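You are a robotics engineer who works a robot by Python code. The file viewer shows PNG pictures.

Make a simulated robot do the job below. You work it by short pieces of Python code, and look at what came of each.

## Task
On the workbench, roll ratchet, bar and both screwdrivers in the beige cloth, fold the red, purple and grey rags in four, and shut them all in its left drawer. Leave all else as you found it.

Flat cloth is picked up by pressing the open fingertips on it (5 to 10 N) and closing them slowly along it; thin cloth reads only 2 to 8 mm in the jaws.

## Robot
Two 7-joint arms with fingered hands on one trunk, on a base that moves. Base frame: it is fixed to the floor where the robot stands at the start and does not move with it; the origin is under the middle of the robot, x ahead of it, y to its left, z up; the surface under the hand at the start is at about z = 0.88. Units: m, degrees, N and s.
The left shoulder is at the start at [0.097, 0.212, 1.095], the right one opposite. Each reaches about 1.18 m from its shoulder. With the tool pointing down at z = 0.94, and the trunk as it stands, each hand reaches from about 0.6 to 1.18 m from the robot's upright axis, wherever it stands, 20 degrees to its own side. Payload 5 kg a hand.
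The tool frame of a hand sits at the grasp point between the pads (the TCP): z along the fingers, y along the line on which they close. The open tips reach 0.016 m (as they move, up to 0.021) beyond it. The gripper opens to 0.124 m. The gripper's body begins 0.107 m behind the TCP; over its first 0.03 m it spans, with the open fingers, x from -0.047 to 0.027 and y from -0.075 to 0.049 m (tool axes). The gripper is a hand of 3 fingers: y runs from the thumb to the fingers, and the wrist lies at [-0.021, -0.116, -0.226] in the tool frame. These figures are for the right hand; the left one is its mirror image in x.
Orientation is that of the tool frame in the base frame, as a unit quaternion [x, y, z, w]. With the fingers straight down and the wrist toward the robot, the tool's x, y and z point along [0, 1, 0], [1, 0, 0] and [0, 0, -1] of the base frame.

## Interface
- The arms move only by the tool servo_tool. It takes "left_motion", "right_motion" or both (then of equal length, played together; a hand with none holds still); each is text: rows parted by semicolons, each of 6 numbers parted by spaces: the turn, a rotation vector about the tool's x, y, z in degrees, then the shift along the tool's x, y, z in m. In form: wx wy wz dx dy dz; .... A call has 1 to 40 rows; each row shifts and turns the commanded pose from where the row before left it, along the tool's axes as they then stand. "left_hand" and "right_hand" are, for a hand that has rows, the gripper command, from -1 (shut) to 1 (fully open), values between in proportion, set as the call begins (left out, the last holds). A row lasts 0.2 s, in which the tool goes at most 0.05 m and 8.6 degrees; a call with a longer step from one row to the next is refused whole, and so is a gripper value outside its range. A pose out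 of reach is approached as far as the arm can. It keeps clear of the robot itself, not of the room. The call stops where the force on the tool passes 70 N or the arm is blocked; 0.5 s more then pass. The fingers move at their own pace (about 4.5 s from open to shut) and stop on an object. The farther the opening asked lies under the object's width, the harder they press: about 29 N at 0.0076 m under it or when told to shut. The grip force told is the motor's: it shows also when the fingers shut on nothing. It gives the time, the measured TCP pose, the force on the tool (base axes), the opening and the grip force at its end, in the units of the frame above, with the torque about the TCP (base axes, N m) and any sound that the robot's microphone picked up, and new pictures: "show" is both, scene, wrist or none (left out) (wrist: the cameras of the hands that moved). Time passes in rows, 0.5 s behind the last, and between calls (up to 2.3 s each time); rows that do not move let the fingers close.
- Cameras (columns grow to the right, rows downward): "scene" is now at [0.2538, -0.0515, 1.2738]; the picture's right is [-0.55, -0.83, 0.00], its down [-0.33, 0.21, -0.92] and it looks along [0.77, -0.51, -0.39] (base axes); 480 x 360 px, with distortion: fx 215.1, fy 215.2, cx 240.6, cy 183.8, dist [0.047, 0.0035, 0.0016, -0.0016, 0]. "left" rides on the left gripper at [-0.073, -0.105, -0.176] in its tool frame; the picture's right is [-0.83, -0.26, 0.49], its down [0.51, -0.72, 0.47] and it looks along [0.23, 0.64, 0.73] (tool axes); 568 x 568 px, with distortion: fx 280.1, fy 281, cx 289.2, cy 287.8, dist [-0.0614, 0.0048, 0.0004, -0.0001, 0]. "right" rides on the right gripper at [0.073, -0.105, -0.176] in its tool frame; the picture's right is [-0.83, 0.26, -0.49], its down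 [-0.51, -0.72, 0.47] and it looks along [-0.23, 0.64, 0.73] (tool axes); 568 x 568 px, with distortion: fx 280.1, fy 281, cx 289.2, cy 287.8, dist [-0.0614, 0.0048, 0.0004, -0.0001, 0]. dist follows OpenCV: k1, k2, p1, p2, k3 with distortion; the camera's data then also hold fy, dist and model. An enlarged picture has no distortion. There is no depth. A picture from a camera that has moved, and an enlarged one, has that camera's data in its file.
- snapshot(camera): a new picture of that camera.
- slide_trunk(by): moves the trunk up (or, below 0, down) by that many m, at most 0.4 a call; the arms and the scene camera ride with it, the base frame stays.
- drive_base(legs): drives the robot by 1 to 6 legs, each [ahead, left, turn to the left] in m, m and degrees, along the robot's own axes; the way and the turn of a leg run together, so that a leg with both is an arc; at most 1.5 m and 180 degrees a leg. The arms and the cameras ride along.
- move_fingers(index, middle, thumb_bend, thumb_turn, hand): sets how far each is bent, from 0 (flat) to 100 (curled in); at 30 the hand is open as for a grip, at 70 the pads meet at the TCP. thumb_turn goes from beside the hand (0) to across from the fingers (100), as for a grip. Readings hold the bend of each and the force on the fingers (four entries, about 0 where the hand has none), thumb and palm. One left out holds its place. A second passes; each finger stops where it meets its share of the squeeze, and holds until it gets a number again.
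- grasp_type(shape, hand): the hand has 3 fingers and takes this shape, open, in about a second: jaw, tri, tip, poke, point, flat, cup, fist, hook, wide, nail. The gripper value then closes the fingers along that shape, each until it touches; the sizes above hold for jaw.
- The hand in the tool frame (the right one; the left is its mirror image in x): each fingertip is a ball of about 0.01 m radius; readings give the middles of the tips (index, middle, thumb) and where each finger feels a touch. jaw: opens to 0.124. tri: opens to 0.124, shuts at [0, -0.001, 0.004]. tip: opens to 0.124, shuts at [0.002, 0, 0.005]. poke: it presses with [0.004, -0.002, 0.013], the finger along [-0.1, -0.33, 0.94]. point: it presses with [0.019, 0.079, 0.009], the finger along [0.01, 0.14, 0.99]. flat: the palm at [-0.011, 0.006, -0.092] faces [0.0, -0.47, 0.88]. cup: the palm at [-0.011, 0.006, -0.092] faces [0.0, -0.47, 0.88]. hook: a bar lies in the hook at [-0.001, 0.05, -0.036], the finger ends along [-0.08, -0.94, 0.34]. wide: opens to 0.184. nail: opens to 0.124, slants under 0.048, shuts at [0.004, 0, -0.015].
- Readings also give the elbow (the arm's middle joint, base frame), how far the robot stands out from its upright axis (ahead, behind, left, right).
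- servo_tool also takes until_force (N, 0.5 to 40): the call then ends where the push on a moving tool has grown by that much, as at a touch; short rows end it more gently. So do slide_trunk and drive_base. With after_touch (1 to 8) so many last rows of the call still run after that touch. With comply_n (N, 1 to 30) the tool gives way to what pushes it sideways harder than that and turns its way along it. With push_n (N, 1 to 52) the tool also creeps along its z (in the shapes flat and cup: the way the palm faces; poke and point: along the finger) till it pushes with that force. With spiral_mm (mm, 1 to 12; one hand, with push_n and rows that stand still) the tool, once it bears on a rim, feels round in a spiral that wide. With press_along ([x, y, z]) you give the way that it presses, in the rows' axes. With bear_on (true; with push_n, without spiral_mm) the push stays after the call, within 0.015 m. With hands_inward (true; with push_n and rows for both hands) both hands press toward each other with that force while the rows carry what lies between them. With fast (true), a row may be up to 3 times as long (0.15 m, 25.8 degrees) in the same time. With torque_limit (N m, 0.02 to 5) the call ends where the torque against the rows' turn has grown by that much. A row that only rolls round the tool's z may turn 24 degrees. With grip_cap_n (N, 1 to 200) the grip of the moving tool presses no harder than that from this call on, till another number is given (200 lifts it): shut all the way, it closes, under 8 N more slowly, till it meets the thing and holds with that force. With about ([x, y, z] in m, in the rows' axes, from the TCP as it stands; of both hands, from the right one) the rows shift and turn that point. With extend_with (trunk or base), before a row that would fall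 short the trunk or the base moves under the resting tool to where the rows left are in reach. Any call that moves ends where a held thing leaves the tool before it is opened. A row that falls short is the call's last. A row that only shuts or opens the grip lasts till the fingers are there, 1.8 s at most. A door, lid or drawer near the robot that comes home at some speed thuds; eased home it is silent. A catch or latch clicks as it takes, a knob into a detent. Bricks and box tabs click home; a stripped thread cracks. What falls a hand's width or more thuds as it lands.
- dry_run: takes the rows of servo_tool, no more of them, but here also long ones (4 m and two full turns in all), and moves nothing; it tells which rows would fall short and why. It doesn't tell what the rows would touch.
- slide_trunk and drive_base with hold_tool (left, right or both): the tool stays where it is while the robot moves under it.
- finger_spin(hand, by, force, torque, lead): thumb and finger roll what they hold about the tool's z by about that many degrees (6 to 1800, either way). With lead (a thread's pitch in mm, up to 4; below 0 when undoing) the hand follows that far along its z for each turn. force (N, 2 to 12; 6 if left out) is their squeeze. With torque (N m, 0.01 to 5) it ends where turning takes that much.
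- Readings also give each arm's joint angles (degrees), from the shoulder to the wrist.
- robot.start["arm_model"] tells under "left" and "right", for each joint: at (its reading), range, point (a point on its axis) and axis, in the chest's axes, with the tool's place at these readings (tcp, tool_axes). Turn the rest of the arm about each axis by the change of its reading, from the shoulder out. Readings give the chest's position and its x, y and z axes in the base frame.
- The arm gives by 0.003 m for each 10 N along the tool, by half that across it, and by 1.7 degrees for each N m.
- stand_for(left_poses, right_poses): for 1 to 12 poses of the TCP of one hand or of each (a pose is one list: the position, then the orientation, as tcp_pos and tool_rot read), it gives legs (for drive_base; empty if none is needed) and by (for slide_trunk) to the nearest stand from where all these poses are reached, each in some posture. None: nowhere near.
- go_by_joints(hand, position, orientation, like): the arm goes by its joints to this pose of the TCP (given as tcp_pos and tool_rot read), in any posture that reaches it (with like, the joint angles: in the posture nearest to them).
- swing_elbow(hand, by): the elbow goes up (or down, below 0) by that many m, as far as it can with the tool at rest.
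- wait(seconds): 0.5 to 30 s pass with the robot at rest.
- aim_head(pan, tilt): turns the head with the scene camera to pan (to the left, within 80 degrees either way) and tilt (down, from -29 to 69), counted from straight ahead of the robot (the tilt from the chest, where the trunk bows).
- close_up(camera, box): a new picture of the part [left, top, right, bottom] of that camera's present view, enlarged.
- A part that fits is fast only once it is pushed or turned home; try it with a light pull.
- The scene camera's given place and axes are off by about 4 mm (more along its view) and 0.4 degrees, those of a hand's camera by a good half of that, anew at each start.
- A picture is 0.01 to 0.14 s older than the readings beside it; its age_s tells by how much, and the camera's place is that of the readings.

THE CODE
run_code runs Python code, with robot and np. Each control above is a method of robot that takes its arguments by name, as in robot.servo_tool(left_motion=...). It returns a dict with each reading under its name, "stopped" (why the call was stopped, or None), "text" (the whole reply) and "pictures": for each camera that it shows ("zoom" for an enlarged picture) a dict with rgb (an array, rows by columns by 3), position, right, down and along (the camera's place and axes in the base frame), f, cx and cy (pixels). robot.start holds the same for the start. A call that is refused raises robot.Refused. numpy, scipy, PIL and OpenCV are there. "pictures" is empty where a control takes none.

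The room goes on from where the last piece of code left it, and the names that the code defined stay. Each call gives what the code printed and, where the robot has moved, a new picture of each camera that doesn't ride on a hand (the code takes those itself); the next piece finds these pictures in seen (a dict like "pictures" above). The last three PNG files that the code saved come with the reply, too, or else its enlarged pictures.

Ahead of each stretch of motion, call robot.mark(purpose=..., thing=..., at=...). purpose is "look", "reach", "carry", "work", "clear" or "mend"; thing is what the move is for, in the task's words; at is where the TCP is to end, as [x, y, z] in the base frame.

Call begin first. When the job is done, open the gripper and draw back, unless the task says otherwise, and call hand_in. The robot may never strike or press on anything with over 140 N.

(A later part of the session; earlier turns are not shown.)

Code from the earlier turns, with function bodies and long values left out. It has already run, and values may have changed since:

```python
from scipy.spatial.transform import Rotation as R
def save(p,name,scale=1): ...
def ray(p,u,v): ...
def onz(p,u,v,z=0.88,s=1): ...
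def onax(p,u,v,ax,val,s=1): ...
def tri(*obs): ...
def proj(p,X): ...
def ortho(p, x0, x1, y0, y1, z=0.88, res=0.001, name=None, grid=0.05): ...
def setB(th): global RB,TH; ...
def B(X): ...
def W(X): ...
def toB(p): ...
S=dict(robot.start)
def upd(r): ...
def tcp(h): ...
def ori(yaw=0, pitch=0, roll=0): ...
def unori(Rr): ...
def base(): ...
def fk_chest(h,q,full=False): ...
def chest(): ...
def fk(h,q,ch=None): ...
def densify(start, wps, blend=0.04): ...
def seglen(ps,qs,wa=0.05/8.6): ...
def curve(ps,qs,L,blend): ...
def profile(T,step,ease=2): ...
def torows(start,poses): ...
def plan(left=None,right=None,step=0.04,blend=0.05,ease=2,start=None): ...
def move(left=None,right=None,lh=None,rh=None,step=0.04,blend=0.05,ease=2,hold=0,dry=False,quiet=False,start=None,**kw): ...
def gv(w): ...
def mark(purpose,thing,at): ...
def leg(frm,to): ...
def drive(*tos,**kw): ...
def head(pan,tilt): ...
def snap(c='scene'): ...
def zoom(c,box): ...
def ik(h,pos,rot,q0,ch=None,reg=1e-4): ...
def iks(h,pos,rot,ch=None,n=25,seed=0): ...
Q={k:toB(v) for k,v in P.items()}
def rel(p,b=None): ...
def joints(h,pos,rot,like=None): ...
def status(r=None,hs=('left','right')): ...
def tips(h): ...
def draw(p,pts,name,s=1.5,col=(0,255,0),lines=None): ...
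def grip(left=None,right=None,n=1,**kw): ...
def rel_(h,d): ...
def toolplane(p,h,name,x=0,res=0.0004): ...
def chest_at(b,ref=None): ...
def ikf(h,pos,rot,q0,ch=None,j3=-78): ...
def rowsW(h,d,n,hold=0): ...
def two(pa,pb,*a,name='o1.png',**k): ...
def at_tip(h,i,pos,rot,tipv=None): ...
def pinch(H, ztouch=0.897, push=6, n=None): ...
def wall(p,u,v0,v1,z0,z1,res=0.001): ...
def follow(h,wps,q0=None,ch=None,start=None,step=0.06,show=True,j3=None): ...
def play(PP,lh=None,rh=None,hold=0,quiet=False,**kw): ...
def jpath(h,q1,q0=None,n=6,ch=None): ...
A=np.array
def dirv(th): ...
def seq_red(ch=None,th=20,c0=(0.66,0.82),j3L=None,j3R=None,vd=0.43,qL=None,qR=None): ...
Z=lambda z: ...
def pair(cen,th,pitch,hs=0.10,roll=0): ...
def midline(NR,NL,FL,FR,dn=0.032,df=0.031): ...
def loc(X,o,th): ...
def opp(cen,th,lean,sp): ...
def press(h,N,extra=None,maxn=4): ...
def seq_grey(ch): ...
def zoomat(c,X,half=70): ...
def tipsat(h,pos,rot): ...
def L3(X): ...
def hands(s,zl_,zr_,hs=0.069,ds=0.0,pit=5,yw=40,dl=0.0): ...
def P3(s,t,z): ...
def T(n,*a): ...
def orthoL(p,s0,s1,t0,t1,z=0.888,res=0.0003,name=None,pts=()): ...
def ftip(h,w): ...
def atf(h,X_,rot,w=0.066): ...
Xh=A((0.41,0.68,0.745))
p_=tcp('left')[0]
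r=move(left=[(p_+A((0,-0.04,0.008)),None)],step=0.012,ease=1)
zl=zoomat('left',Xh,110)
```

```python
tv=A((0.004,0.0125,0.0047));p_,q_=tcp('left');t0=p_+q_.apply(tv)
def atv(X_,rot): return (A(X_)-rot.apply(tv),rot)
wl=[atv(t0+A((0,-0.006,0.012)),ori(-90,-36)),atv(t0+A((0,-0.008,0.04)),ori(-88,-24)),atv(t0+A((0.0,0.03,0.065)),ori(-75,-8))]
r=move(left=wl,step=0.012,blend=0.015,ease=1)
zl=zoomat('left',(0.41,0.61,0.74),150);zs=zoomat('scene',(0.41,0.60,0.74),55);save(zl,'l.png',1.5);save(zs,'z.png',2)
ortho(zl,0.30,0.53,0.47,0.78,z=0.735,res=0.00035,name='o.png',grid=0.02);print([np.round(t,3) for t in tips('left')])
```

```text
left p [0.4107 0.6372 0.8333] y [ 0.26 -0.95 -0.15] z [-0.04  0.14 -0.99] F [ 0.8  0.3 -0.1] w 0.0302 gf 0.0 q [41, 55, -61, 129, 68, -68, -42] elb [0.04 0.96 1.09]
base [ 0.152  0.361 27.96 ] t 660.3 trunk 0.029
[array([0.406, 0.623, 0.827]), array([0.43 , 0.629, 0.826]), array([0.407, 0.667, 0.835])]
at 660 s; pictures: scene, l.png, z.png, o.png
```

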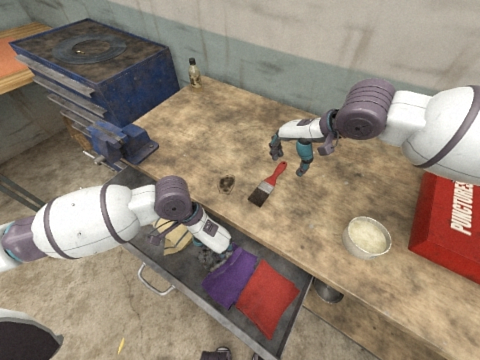

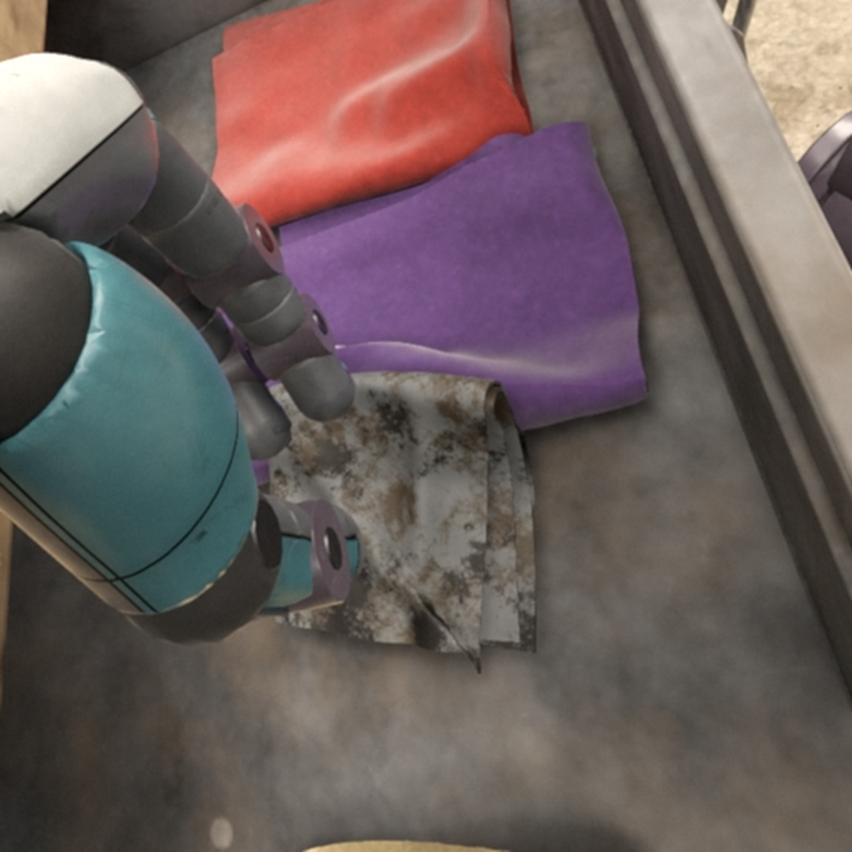

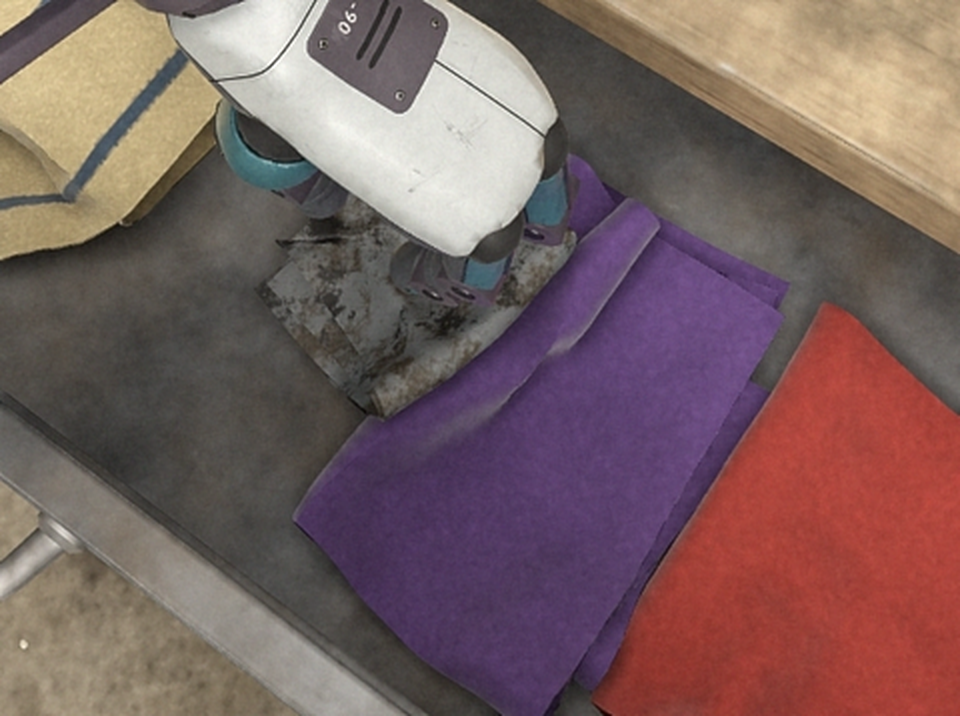

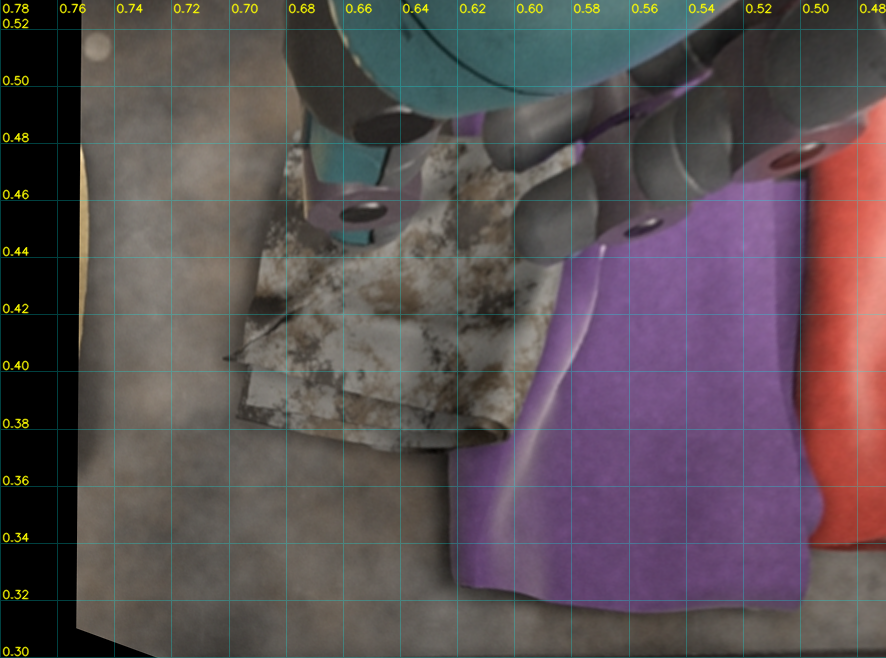

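```python
rL=ori(-90,-5)
tgt=atf('left',(0.428,0.652,0.7465),rL,0.014)
mark('mend','grey rag',tgt[0]+A((0,0.045,0)))
r=move(left=[atf('left',(0.428,0.652,0.78),rL,0.014),tgt],lh=gv(0.014),step=0.015,blend=0.015)
dnL=press('left',4,maxn=3)
p_,q_=tcp('left');t0=p_+q_.apply(ftip('left',0.014))
end=atf('left',t0+A((-0.004,0.047,0)),ori(-81,-5),0.014)
r=move(left=[end],step=0.008,ease=0,push_n=4,press_along=dnL,bear_on=True)
zl=zoomat('left',(0.41,0.64,0.74),150);zs=zoomat('scene',(0.41,0.60,0.74),55);save(zl,'l.png',1.5);save(zs,'z.png',2)
ortho(zl,0.30,0.53,0.47,0.78,z=0.735,res=0.00035,name='o.png',grid=0.02);print([np.round(t,3) for t in tips('left')])
```

```text
left p [0.4244 0.6686 0.7522] y [ 0.   -1.   -0.09] z [-0.    0.09 -1.  ] F [0.8 0.5 0.2] w 0.0158 gf 0.0 q [42, 52, -64, 115, 77, -68, -69] elb [0.05 0.95 1.07]
base [ 0.152  0.361 27.96 ] t 662.9 trunk 0.029
left 2.9 [0.4175 0.6524 0.7433]
  + left_still pressing with : 4
left p [0.4182 0.7144 0.7502] y [ 0.15 -0.98 -0.08] z [-0.02  0.08 -1.  ] F [ 0.2 -0.6  5.7] w 0.0144 gf 0.0 q [39, 56, -61, 113, 80, -63, -67] elb [0.02 0.96 1.1 ]
base [ 0.152  0.361 27.96 ] t 666.2 trunk 0.029
[array([0.414, 0.697, 0.744]), array([0.436, 0.7  , 0.745]), array([0.416, 0.733, 0.748])]
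at 666 s; pictures: scene, l.png, z.png, o.png
```

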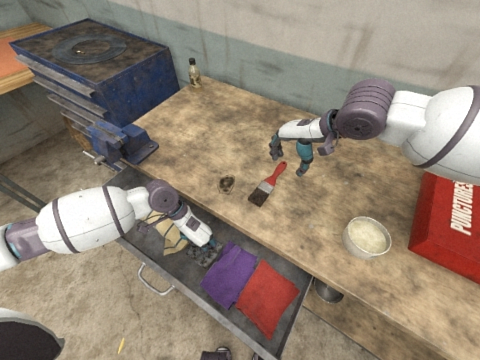

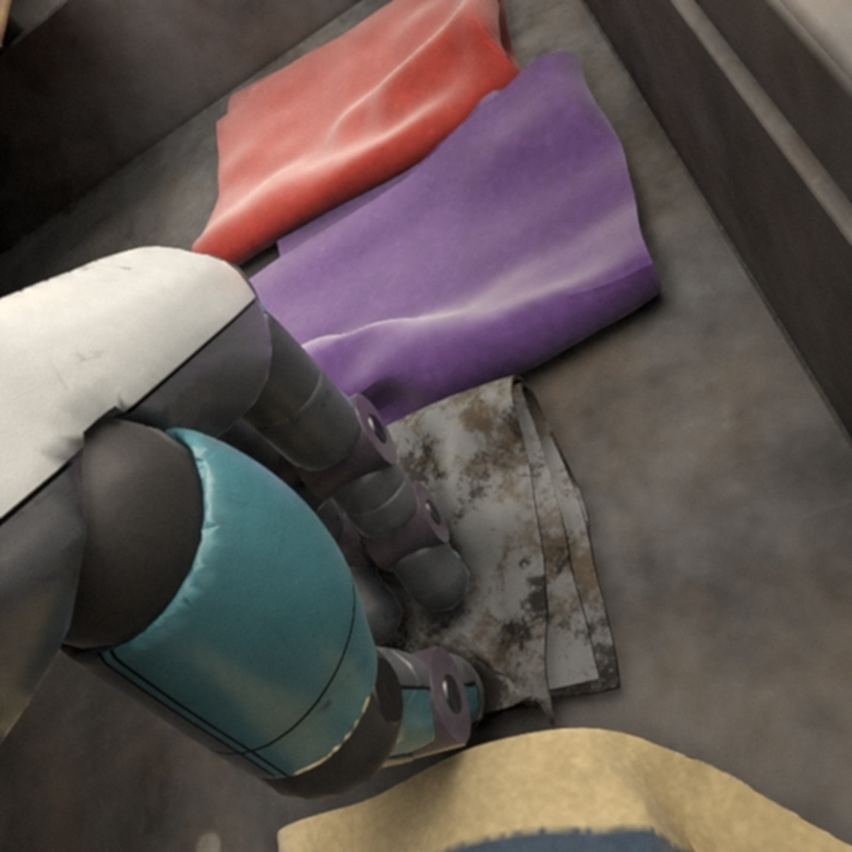

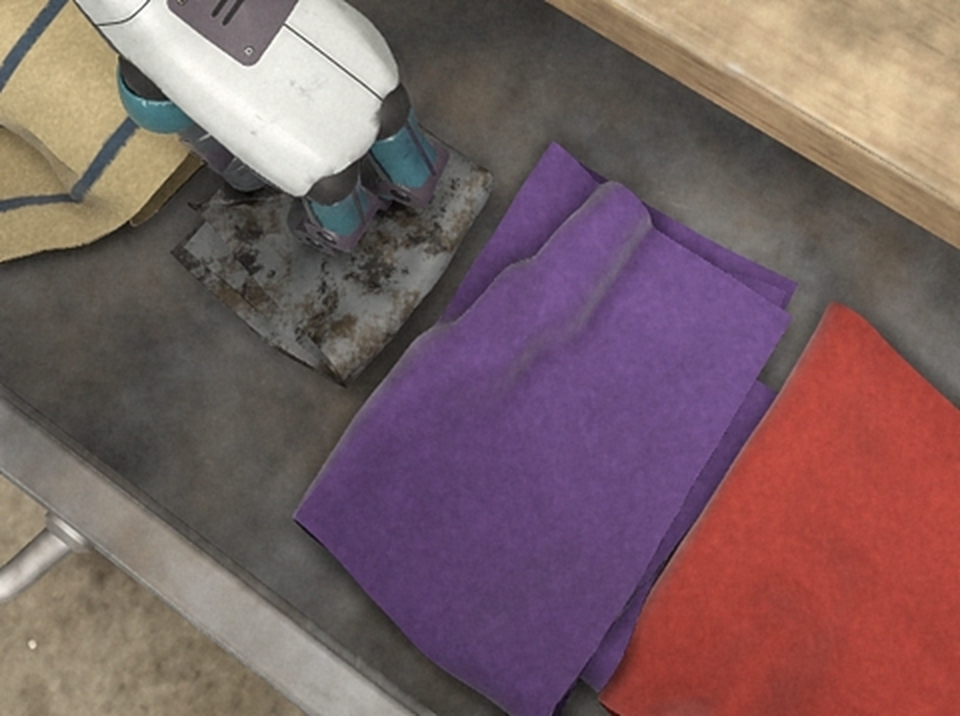

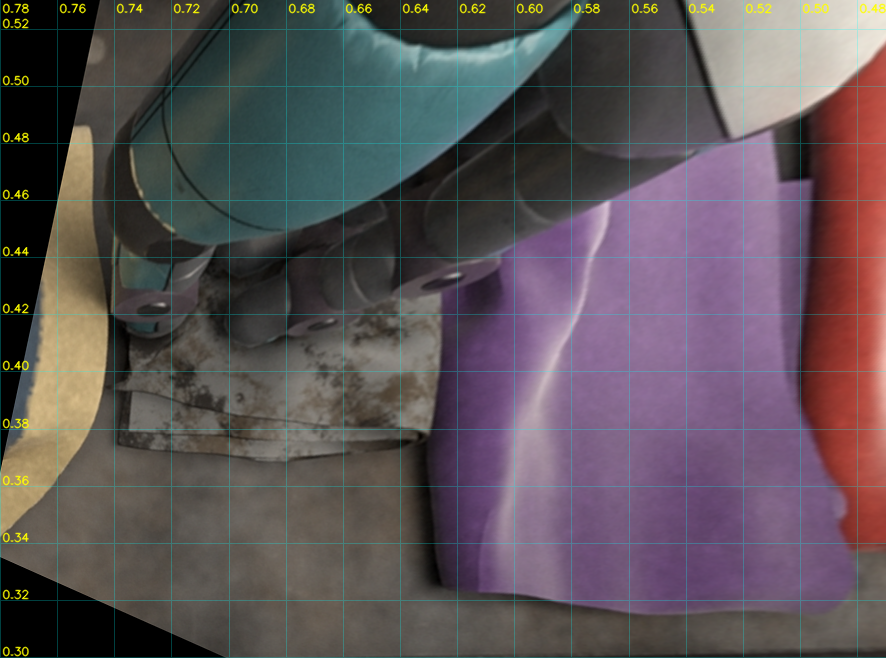

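```python
p_,q_=tcp('left')
mark('clear','grey rag',(0.40,0.72,0.88))
r=move(left=[(p_+Z(0.04),None),(A((0.40,0.72,0.88)),ori(-65,0))],step=0.025,blend=0.03)
zl=zoomat('left',(0.41,0.60,0.74),150);zs=zoomat('scene',(0.41,0.57,0.74),72);save(zl,'l.png',1.5);save(zs,'z.png',2);Q['r1']=zl;Q['r2']=zs
ortho(zs,0.30,0.53,0.33,0.78,z=0.735,res=0.0004,name='o.png',grid=0.05);
```

```text
left p [0.4    0.7194 0.8778] y [ 0.42 -0.91 -0.01] z [-0.    0.01 -1.  ] F [ 0.7  0.4 -0.3] w 0.0126 gf 0.0 q [38, 68, -52, 128, 85, -56, -49] elb [-0.04  0.99  1.17]
base [ 0.152  0.361 27.96 ] t 668.3 trunk 0.029
at 668 s; pictures: scene, l.png, z.png, o.png
```

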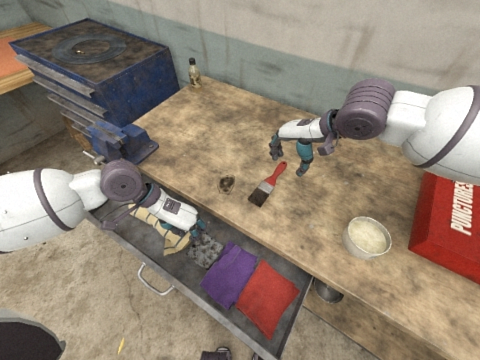

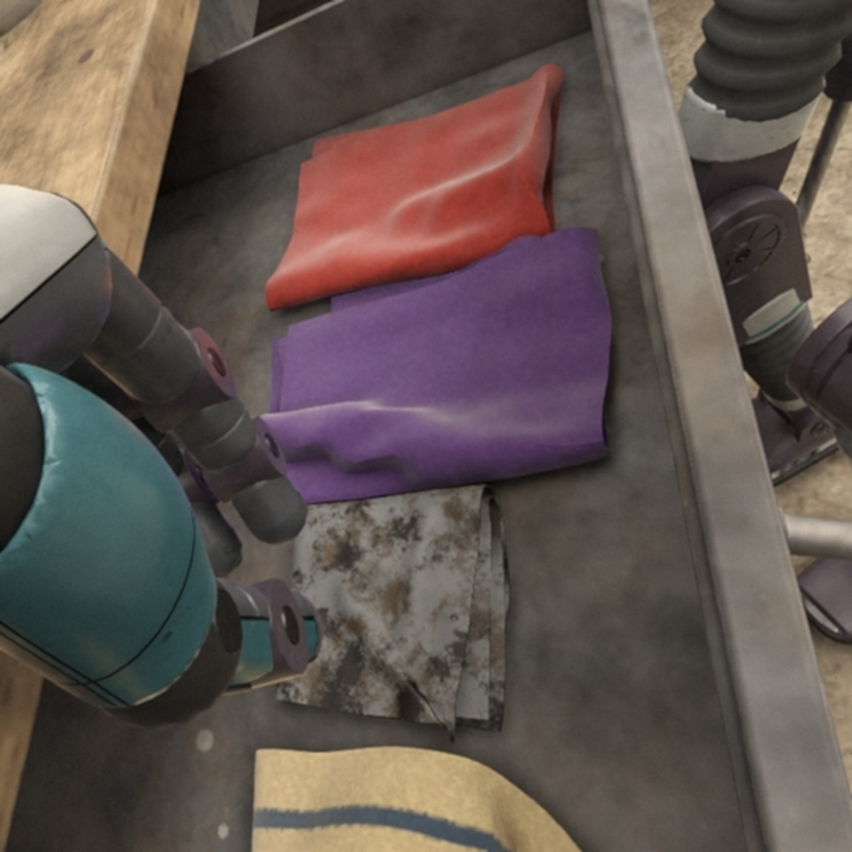

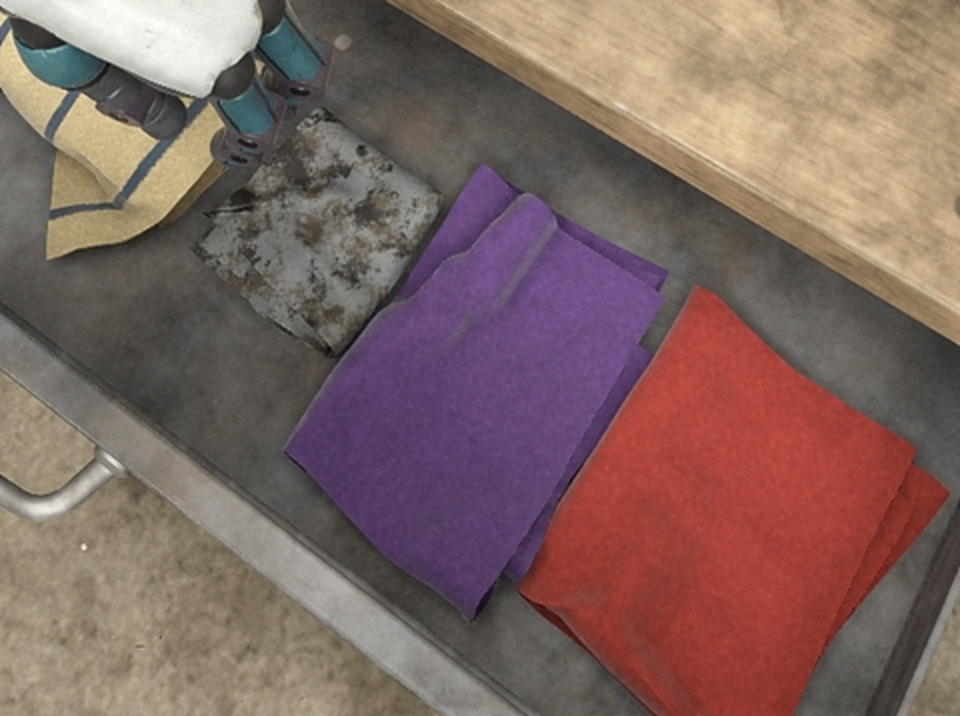

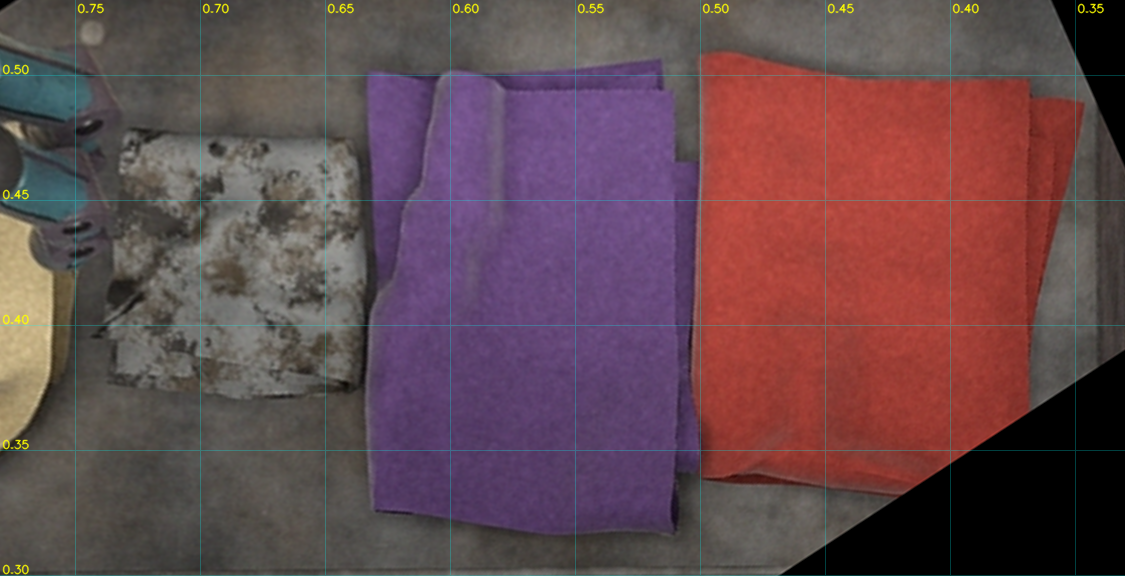

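```python
zs=zoomat('scene',(0.30,0.80,0.78),55);draw(zs,[(0.236,0.747,0.782),(0.236,0.70,0.782),(0.236,0.795,0.782)],'z.png',2)
H=A((0.236,0.747,0.782));rH=ori(0,60);ax=rH.as_matrix()[:,2]
wl=[(A((0.27,0.74,0.895)),ori(-30,25)),(A((0.19,0.747,0.85)),ori(-5,52)),(H-ax*0.04,rH),(H,rH),(H+A((0.285,0,0)),rH),(H+A((0.18,0,0.06)),rH)]
follow('left',wl)
move(left=wl,dry=True);
```

```text
left [0.27  0.74  0.895] err 0.001 q [ 102.  105. -142.  134.  163.  -14. -124.] elb [-0.23  0.93  1.33] wr [0.11 0.86 1.05]
left [0.19  0.747 0.85 ] err 0.0879 q [ 119.  146. -146.  128.  144.  -42. -110.] elb [-0.38  0.64  1.22] wr [-0.05  0.86  1.01]
left [0.201 0.747 0.802] err 0.1414 q [ 122.  146. -146.  125.  143.  -44. -109.] elb [-0.37  0.65  1.2 ] wr [-0.06  0.88  1.  ]
left [0.236 0.747 0.782] err 0.1642 q [ 126.  146. -146.  125.  135.  -43. -101.] elb [-0.36  0.65  1.18] wr [-0.03  0.88  1.  ]
left [0.521 0.747 0.782] err 0.3078 q [ 148.  146. -146.  132.  103.  -44.  -60.] elb [-0.28  0.69  1.06] wr [0.1  0.91 1.09]
left [0.416 0.747 0.842] err 0.273 q [ 140.  146. -146.  134.  111.  -39.  -68.] elb [-0.31  0.68  1.1 ] wr [0.08 0.88 1.08]
27 rows: every row is in reach
left fingertips at the last pose, as now bent (base frame): [[0.601, 0.608, 0.855], [0.607, 0.631, 0.855], [0.585, 0.62, 0.825]]
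at 668 s; pictures: scene, z.png
```

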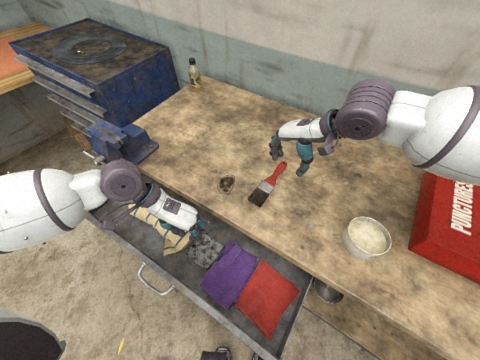

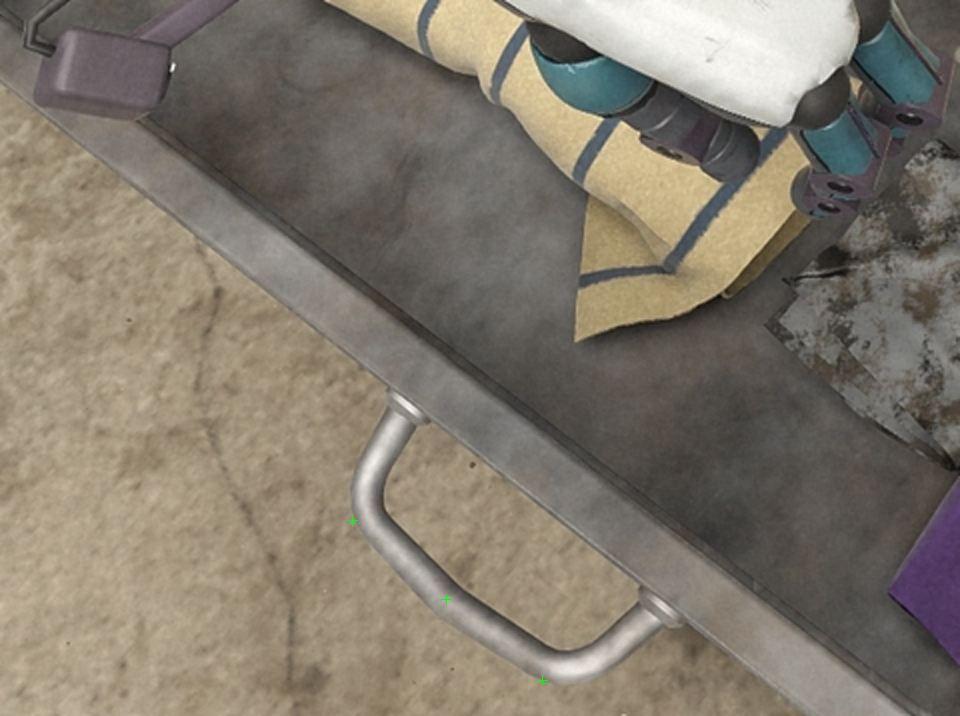

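```python
wl=[(A((0.35,0.775,0.89)),ori(-35,35)),(A((0.25,0.775,0.888)),ori(-15,58)),(A((0.195,0.755,0.84)),ori(-3,62)),(H-ax*0.035,rH),(H,rH),(H+A((0.285,0,0)),rH),(H+A((0.18,0,0.06)),rH)]
follow('left',wl,step=0.02)
move(left=wl[:5],dry=True);
```

```text
left [0.35  0.775 0.89 ] err 0.0004 q [ -33.   76.    3.  122.  163.  -27. -121.] elb [-0.19  0.94  1.25] wr [0.18 0.92 1.01]
left [0.25  0.775 0.888] err 0.0001 q [ -45.   38.   18.  118.  163.  -49. -132.] elb [-0.33  0.69  1.13] wr [0.01 0.86 0.91]
left [0.195 0.755 0.84 ] err 0.0001 q [ -47.   23.   18.  112.  163.  -56. -139.] elb [-0.33  0.56  1.1 ] wr [-0.06  0.79  0.84]
left [0.206 0.747 0.8  ] err 0.0 q [ -44.   21.   15.  109.  163.  -53. -143.] elb [-0.32  0.55  1.09] wr [-0.05  0.77  0.81]
left [0.236 0.747 0.782] err 0.0 q [ -40.   22.   11.  108.  163.  -50. -144.] elb [-0.31  0.57  1.06] wr [-0.02  0.77  0.79]
left [0.521 0.747 0.782] err 0.0 q [ -10.   23.   -9.  104.  163.  -25. -146.] elb [-0.14  0.66  0.93] wr [0.27 0.77 0.79]
left [0.416 0.747 0.842] err 0.0 q [ -25.   27.    0.  117.  163.  -27. -143.] elb [-0.24  0.64  1.  ] wr [0.16 0.77 0.85]
17 rows: every row is in reach
left fingertips at the last pose, as now bent (base frame): [[0.427, 0.653, 0.794], [0.433, 0.676, 0.794], [0.411, 0.665, 0.765]]
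at 668 s; pictures: scene
```

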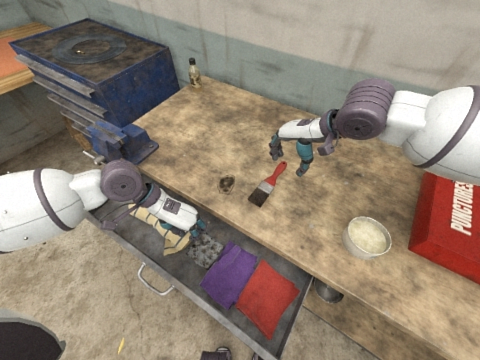

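```python
def pushori(az,el,spin): return ori(az,el)*R.from_euler('z',spin,degrees=True)
for az,el,spin in [(0,55,90),(0,55,60),(-20,55,60),(-30,60,45),(-30,60,0),(0,60,0)]:
    ro=pushori(az,el,spin);M=ro.as_matrix();print('---',az,el,spin,'x',M[:,0].round(2),'y',M[:,1].round(2),'z',M[:,2].round(2))
    wl=[(A((0.21,0.77,0.88)),ro),(H,ro),(H+A((0.14,0,0)),ro),(H+A((0.285,0,0)),ro)]
    follow('left',wl,step=0.02)
```

```text
--- 0 55 90 x [0.57 0.   0.82] y [ 0. -1.  0.] z [ 0.82  0.   -0.57]
left [0.21 0.77 0.88] err 0.0094 q [ 112.  122. -146.  131.  130.  -42. -171.] elb [-0.32  0.82  1.29] wr [0.04 0.89 1.04]
left [0.236 0.747 0.782] err 0.0548 q [  95.   93. -146.  130.  136.  -12. -171.] elb [-0.16  0.98  1.32] wr [0.11 0.85 1.  ]
left [0.376 0.747 0.782] err 0.054 q [  -5.   71.  -32.  118.  134.  -23. -171.] elb [-0.16  0.94  1.17] wr [0.2  0.86 0.93]
left [0.521 0.747 0.782] err 0.0001 q [  26.   61.  -52.  110.  116.  -25. -146.] elb [-0.05  0.95  1.1 ] wr [0.35 0.86 0.93]
--- 0 55 60 x [0.5  0.5  0.71] y [ 0.29 -0.87  0.41] z [ 0.82  0.   -0.57]
left [0.21 0.77 0.88] err 0.0307 q [ 107.  120. -146.  128.  157.  -40. -171.] elb [-0.32  0.83  1.31] wr [0.01 0.89 1.02]
left [0.236 0.747 0.782] err 0.0893 q [  99.   99. -146.  126.  163.  -24. -171.] elb [-0.2   0.95  1.33] wr [0.09 0.88 0.99]
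left [0.376 0.747 0.782] err 0.0956 q [ -19.   58.  -16.  114.  153.  -31. -171.] elb [-0.21  0.86  1.11] wr [0.17 0.86 0.88]
left [0.521 0.747 0.782] err 0.0001 q [  16.   58.  -45.  107.  162.  -21. -171.] elb [-0.08  0.93  1.08] wr [0.31 0.86 0.88]
--- -20 55 60 x [0.64 0.3  0.71] y [-0.03 -0.91  0.41] z [ 0.77 -0.28 -0.57]
left [0.21 0.77 0.88] err 0.023 q [ 109.  110. -146.  122.  154.  -53. -171.] elb [-0.26  0.9   1.31] wr [0.06 0.94 1.01]
left [0.236 0.747 0.782] err 0.0744 q [  99.   91. -146.  120.  159.  -36. -171.] elb [-0.14  0.99  1.32] wr [0.13 0.92 0.98]
left [0.376 0.747 0.782] err 0.0001 q [   2.   67.  -35.  106.  153.  -47. -171.] elb [-0.14  0.94  1.14] wr [0.22 0.92 0.88]
left [0.521 0.747 0.782] err 0.0001 q [  28.   58.  -52.   98.  149.  -44. -160.] elb [-0.03  0.95  1.09] wr [0.36 0.92 0.88]
--- -30 60 45 x [0.66 0.44 0.61] y [-0.05 -0.79  0.61] z [ 0.75 -0.43 -0.5 ]
left [0.21 0.77 0.88] err 0.0388 q [ 107.  105. -146.  117.  163.  -60. -171.] elb [-0.23  0.93  1.32] wr [0.07 0.97 0.99]
left [0.236 0.747 0.782] err 0.0827 q [ -25.   61.  -11.  101.  154.  -69. -171.] elb [-0.23  0.87  1.14] wr [0.09 0.95 0.84]
left [0.376 0.747 0.782] err 0.0001 q [   9.   64.  -43.   98.  163.  -59. -171.] elb [-0.11  0.94  1.12] wr [0.23 0.95 0.84]
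left [0.521 0.747 0.782] err 0.0 q [  28.   54.  -52.   89.  158.  -56. -160.] elb [-0.01  0.94  1.06] wr [0.37 0.95 0.84]
--- -30 60 0 x [ 0.5   0.87 -0.  ] y [ 0.43 -0.25  0.87] z [ 0.75 -0.43 -0.5 ]
left [0.21 0.77 0.88] err 0.0002 q [ -45.   46.   16.  111.  163.  -64. -131.] elb [-0.32  0.75  1.15] wr [0.   0.91 0.89]
left [0.236 0.747 0.782] err 0.0001 q [ -32.   45.    0.  100.  163.  -65. -139.] elb [-0.27  0.76  1.09] wr [0.03 0.89 0.79]
left [0.376 0.747 0.782] err 0.0001 q [ -14.   46.  -13.   99.  163.  -53. -135.] elb [-0.19  0.8   1.04] wr [0.17 0.89 0.79]
left [0.521 0.747 0.782] err 0.0 q [   7.   43.  -27.   92.  163.  -45. -131.] elb [-0.08  0.83  0.99] wr [0.31 0.89 0.79]
--- 0 60 0 x [0. 1. 0.] y [0.5  0.   0.87] z [ 0.87  0.   -0.5 ]
left [0.21 0.77 0.88] err 0.0882 q [ 120.  146. -146.  128.  155.  -41. -118.] elb [-0.38  0.64  1.21] wr [-0.05  0.86  1.01]
left [0.236 0.747 0.782] err 0.1642 q [ 126.  146. -146.  125.  135.  -43. -101.] elb [-0.36  0.65  1.18] wr [-0.03  0.88  1.  ]
left [0.376 0.747 0.782] err 0.2225 q [ 137.  146. -146.  130.  115.  -41.  -76.] elb [-0.33  0.67  1.11] wr [0.05 0.9  1.05]
left [0.521 0.747 0.782] err 0.3078 q [ 148.  146. -146.  132.  103.  -44.  -59.] elb [-0.28  0.69  1.06] wr [0.1  0.91 1.09]
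at 668 s; pictures: none, as the robot has not moved
```

```python
mt=A(S['left_fingertips'][1]);print(mt)
def atm(X_,rot): return (A(X_)-rot.apply(mt),rot)
for yaw,pit in[(-90,0),(-90,-15)]:
    r0=R.from_euler('y',-8,degrees=True)*ori(yaw,pit);r1=R.from_euler('y',-27,degrees=True)*ori(yaw,pit)
    print(yaw,pit,r1.as_matrix().T.round(2))
    wl=[atm((0.27,0.75,0.885),r0),atm((0.20,0.755,0.85),r0),atm((0.205,0.752,0.772),r0),atm((0.35,0.752,0.772),r1),atm((0.507,0.752,0.772),r1)]
    follow('left',wl,step=0.02)
    move(left=wl,dry=True)
```

```text
[0.0153 0.0174 0.004 ]
-90 0 [[ 0.89  0.    0.45]
 [ 0.   -1.    0.  ]
 [ 0.45  0.   -0.89]]
left [0.254 0.767 0.887] err 0.0 q [ 27.  90. -52. 133. 105. -49. -96.] elb [-0.12  1.    1.33] wr [0.24 0.88 1.11]
left [0.184 0.772 0.852] err 0.0 q [  14.   97.  -52.  133.  109.  -38. -108.] elb [-0.13  0.99  1.38] wr [0.17 0.89 1.08]
left [0.189 0.769 0.774] err 0.0 q [  11.   87.  -52.  125.  101.  -40. -107.] elb [-0.13  0.99  1.3 ] wr [0.18 0.89 1.  ]
left [0.335 0.769 0.769] err 0.0 q [  19.   77.  -52.  120.  103.  -34. -117.] elb [-0.11  0.98  1.22] wr [0.25 0.89 0.98]
left [0.492 0.769 0.769] err 0.0 q [  34.   59.  -52.  109.   93.  -49. -104.] elb [-0.01  0.97  1.11] wr [0.41 0.89 0.98]
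18 rows: every row is in reach
left fingertips at the last pose, as now bent (base frame): [[0.661, 0.606, 0.761], [0.681, 0.601, 0.772], [0.676, 0.639, 0.765]]
-90 -15 [[ 0.89  0.    0.45]
 [ 0.12 -0.97 -0.23]
 [ 0.44  0.26 -0.86]]
left [0.254 0.766 0.891] err 0.0 q [ 27.  89. -52. 142.  77. -52. -71.] elb [-0.12  1.    1.32] wr [0.24 0.82 1.14]
left [0.184 0.771 0.856] err 0.0 q [ 13.  97. -52. 142.  71. -37. -74.] elb [-0.13  0.99  1.38] wr [0.17 0.82 1.1 ]
left [0.189 0.768 0.778] err 0.0 q [  9.  87. -52. 134.  65. -39. -74.] elb [-0.13  0.99  1.3 ] wr [0.18 0.82 1.03]
left [0.333 0.768 0.773] err 0.0 q [ 16.  77. -52. 129.  60. -32. -77.] elb [-0.11  0.98  1.22] wr [0.24 0.82 1.  ]
left [0.49  0.768 0.773] err 0.0 q [ 32.  58. -52. 117.  64. -49. -80.] elb [-0.01  0.96  1.1 ] wr [0.4  0.82 1.  ]
18 rows: every row is in reach
left fingertips at the last pose, as now bent (base frame): [[0.661, 0.607, 0.761], [0.681, 0.601, 0.772], [0.671, 0.639, 0.774]]
at 668 s; pictures: scene
```

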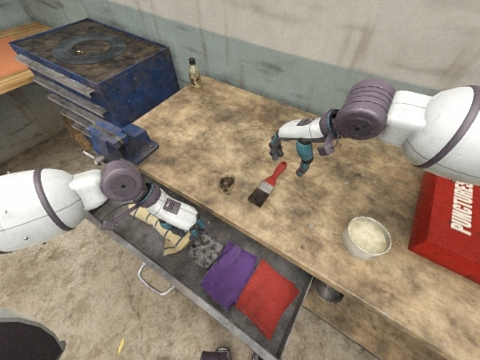

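```python
r0=R.from_euler('y',-14,degrees=True)*ori(-90,0);r1=R.from_euler('y',-27,degrees=True)*ori(-90,0)
wl=[atm((0.27,0.75,0.882),R.from_euler('y',-8,degrees=True)*ori(-82,0)),atm((0.195,0.754,0.865),r0),atm((0.208,0.752,0.773),r0)]
mark('reach','left drawer',wl[-1][0])
r=move(left=wl,step=0.03,blend=0.04)
zs=zoomat('scene',(0.38,0.72,0.74),125);save(zs,'z.png',2);Q['r3']=zs
zl=zoomat('left',(0.236,0.747,0.782),110);draw(zl,[(0.236,0.747,0.782)],'l.png',1.5)
save(zoomat('scene',(0.236,0.747,0.782),35),'z2.png',1.5)
print([np.round(t,3) for t in tips('left')])
```

```text
left p [0.1921 0.7686 0.773 ] y [ 0.01 -1.    0.  ] z [ 0.25 -0.   -0.97] F [ 0.7  0.1 -0.1] w 0.0126 gf 0.0 q [19, 89, -63, 125, 107, -32, -117] elb [-0.13  0.99  1.32]
base [ 0.152  0.361 27.96 ] t 671.4 trunk 0.029
[array([0.186, 0.752, 0.766]), array([0.208, 0.751, 0.773]), array([0.193, 0.786, 0.769])]
at 671 s; pictures: scene, z.png, l.png, z2.png
```

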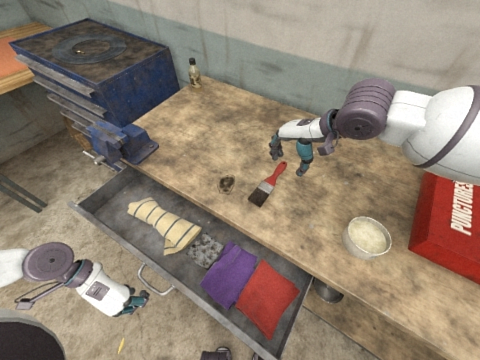

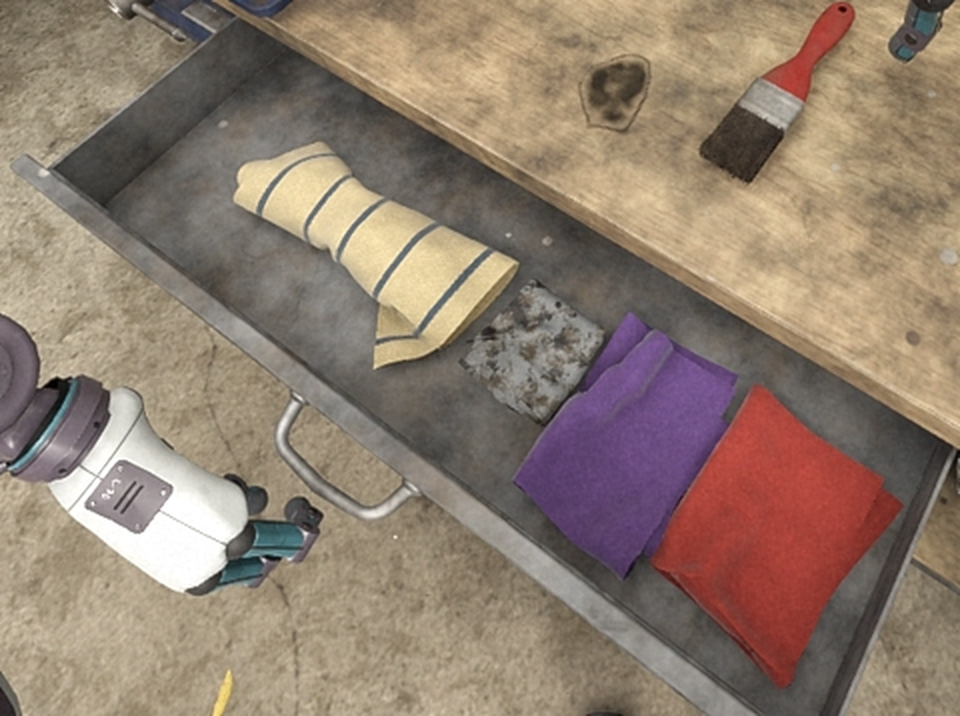

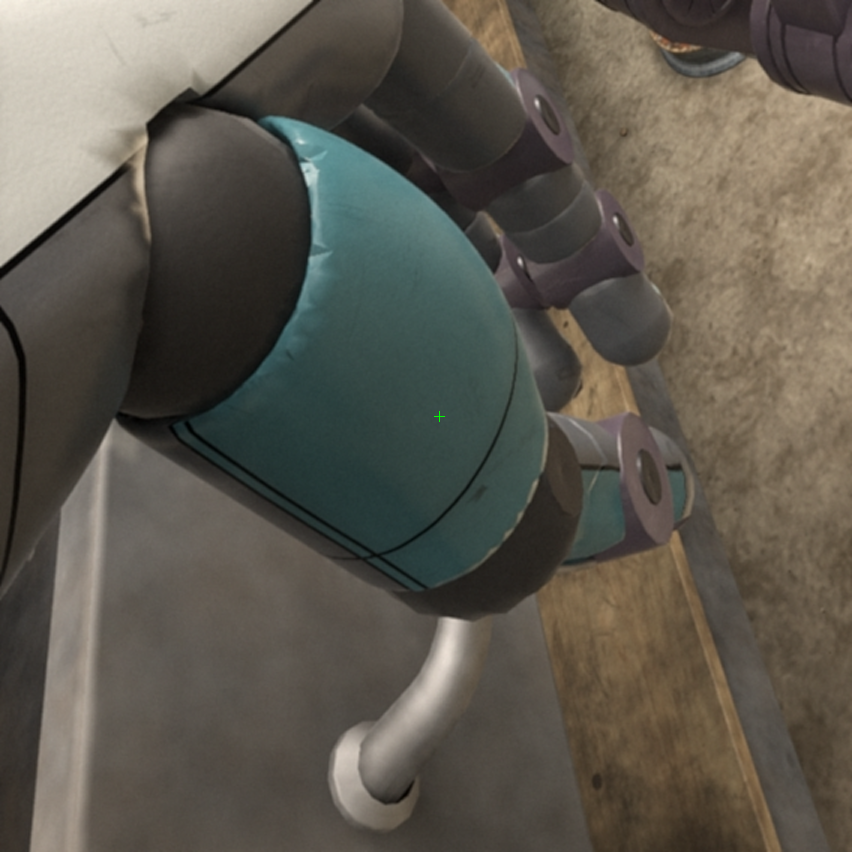

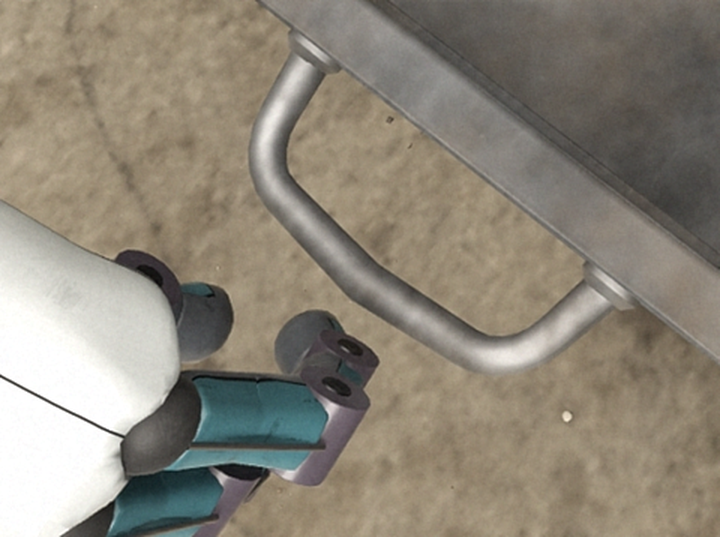

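```python
z2=zoomat('scene',(0.236,0.747,0.782),35)
print('post',tri((zl,386,778,1.5),(z2,313,52,1.5)))
end=atm((0.487,0.752,0.773),r1)
mark('work','left drawer',end[0]+A((0.02,0,0)))
r=move(left=[atm((0.226,0.752,0.773),r0)],step=0.006,ease=0)
r=move(left=[atm((0.36,0.752,0.773),R.from_euler('y',-22,degrees=True)*ori(-90,0)),end],step=0.015,ease=3)
save(zoomat('scene',(0.50,0.72,0.80),70),'z.png',2);save(snap('left'),'l.png',1.5)
print([np.round(t,3) for t in tips('left')])
```

```text
post (array([0.274 , 0.8106, 0.7783]), [0.0004, 0.0004])
  + left_touch : [None, [0.0234, 0.024, 0.0], None]
left p [0.2093 0.7701 0.773 ] y [-0.01 -1.   -0.  ] z [ 0.24  0.   -0.97] F [-3.9  0.3 -0.7] w 0.0126 gf 0.1 q [20, 87, -62, 125, 104, -35, -113] elb [-0.13  0.99  1.3 ]
base [ 0.152  0.361 27.96 ] t 672.7 trunk 0.029
  + left_touch : [None, [0.0232, 0.0218, 0.0018], None]
left p [0.4706 0.7716 0.768 ] y [-0. -1.  0.] z [ 0.45 -0.   -0.89] F [-4.   1.1 -3.4] w 0.0137 gf 0.1 q [37, 63, -58, 110, 96, -45, -106] elb [-0.02  0.98  1.13]
base [ 0.152  0.361 27.96 ] t 677.4 trunk 0.029
[array([0.466, 0.755, 0.76 ]), array([0.488, 0.754, 0.772]), array([0.472, 0.789, 0.764])]
at 677 s; pictures: scene, z.png, l.png
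```

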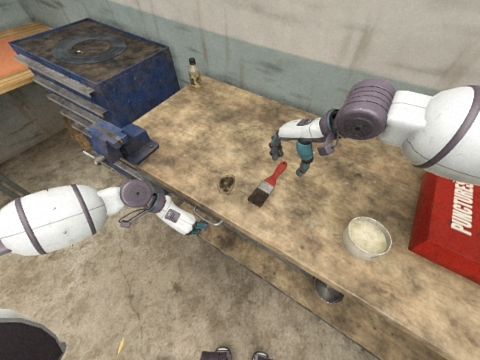

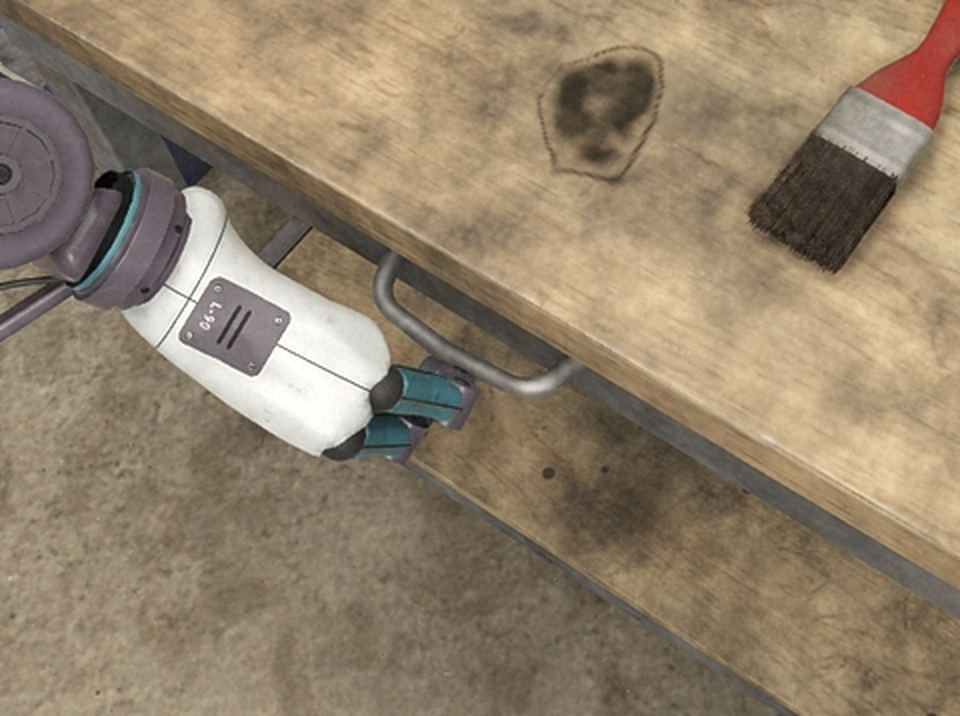

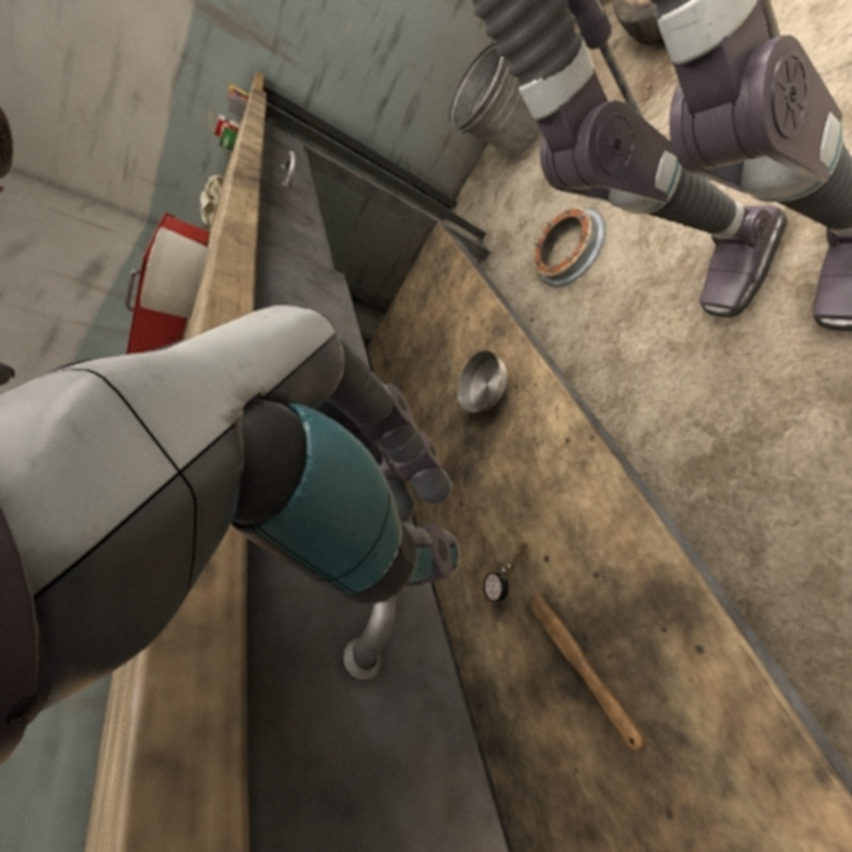

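```python
r=upd(robot.servo_tool(left_motion=rowsW('left',(0.033,0,0),11),until_force=8));status(r,('left',))
print([np.round(t,4) for t in tips('left')])
print([ln for ln in r['text'].split('\n') if 'sound' in ln.lower() or 'stop' in ln.lower()])
save(zoomat('scene',(0.52,0.5,0.78),100),'z.png',2);save(zoomat('left',(0.557,0.3,0.74),60),'l.png',1.5)
```

```text
STOPPED: stopped in row 11 (left hand): the force on the tool changed by as much as was asked; the commanded pose now lies on the row's line, as far along as the tool got
  + left_touch : [None, [0.0232, 0.0202, 0.0007], None]
  + heard : click
  + stopped in row 11 (left hand) : the force on the tool changed by as much as was asked; the commanded pose now lies on the row's line, as far along as the tool got
left p [0.4957 0.7702 0.7675] y [-0. -1.  0.] z [ 0.45 -0.   -0.89] F [-2.9  0.6 -1.7] w 0.0137 gf 0.1 q [39, 60, -58, 108, 96, -47, -105] elb [0.   0.98 1.12]
base [ 0.152  0.361 27.96 ] t 680.2 trunk 0.029
[array([0.4909, 0.7532, 0.7591]), array([0.512 , 0.7546, 0.7716]), array([0.4971, 0.7881, 0.7638])]
['stops so far: 2', "stopped in row 11 (left hand): the force on the tool changed by as much as was asked; the commanded pose now lies on the row's line, as far along as the tool got"]
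at 680 s; pictures: scene, z.png, l.png
```

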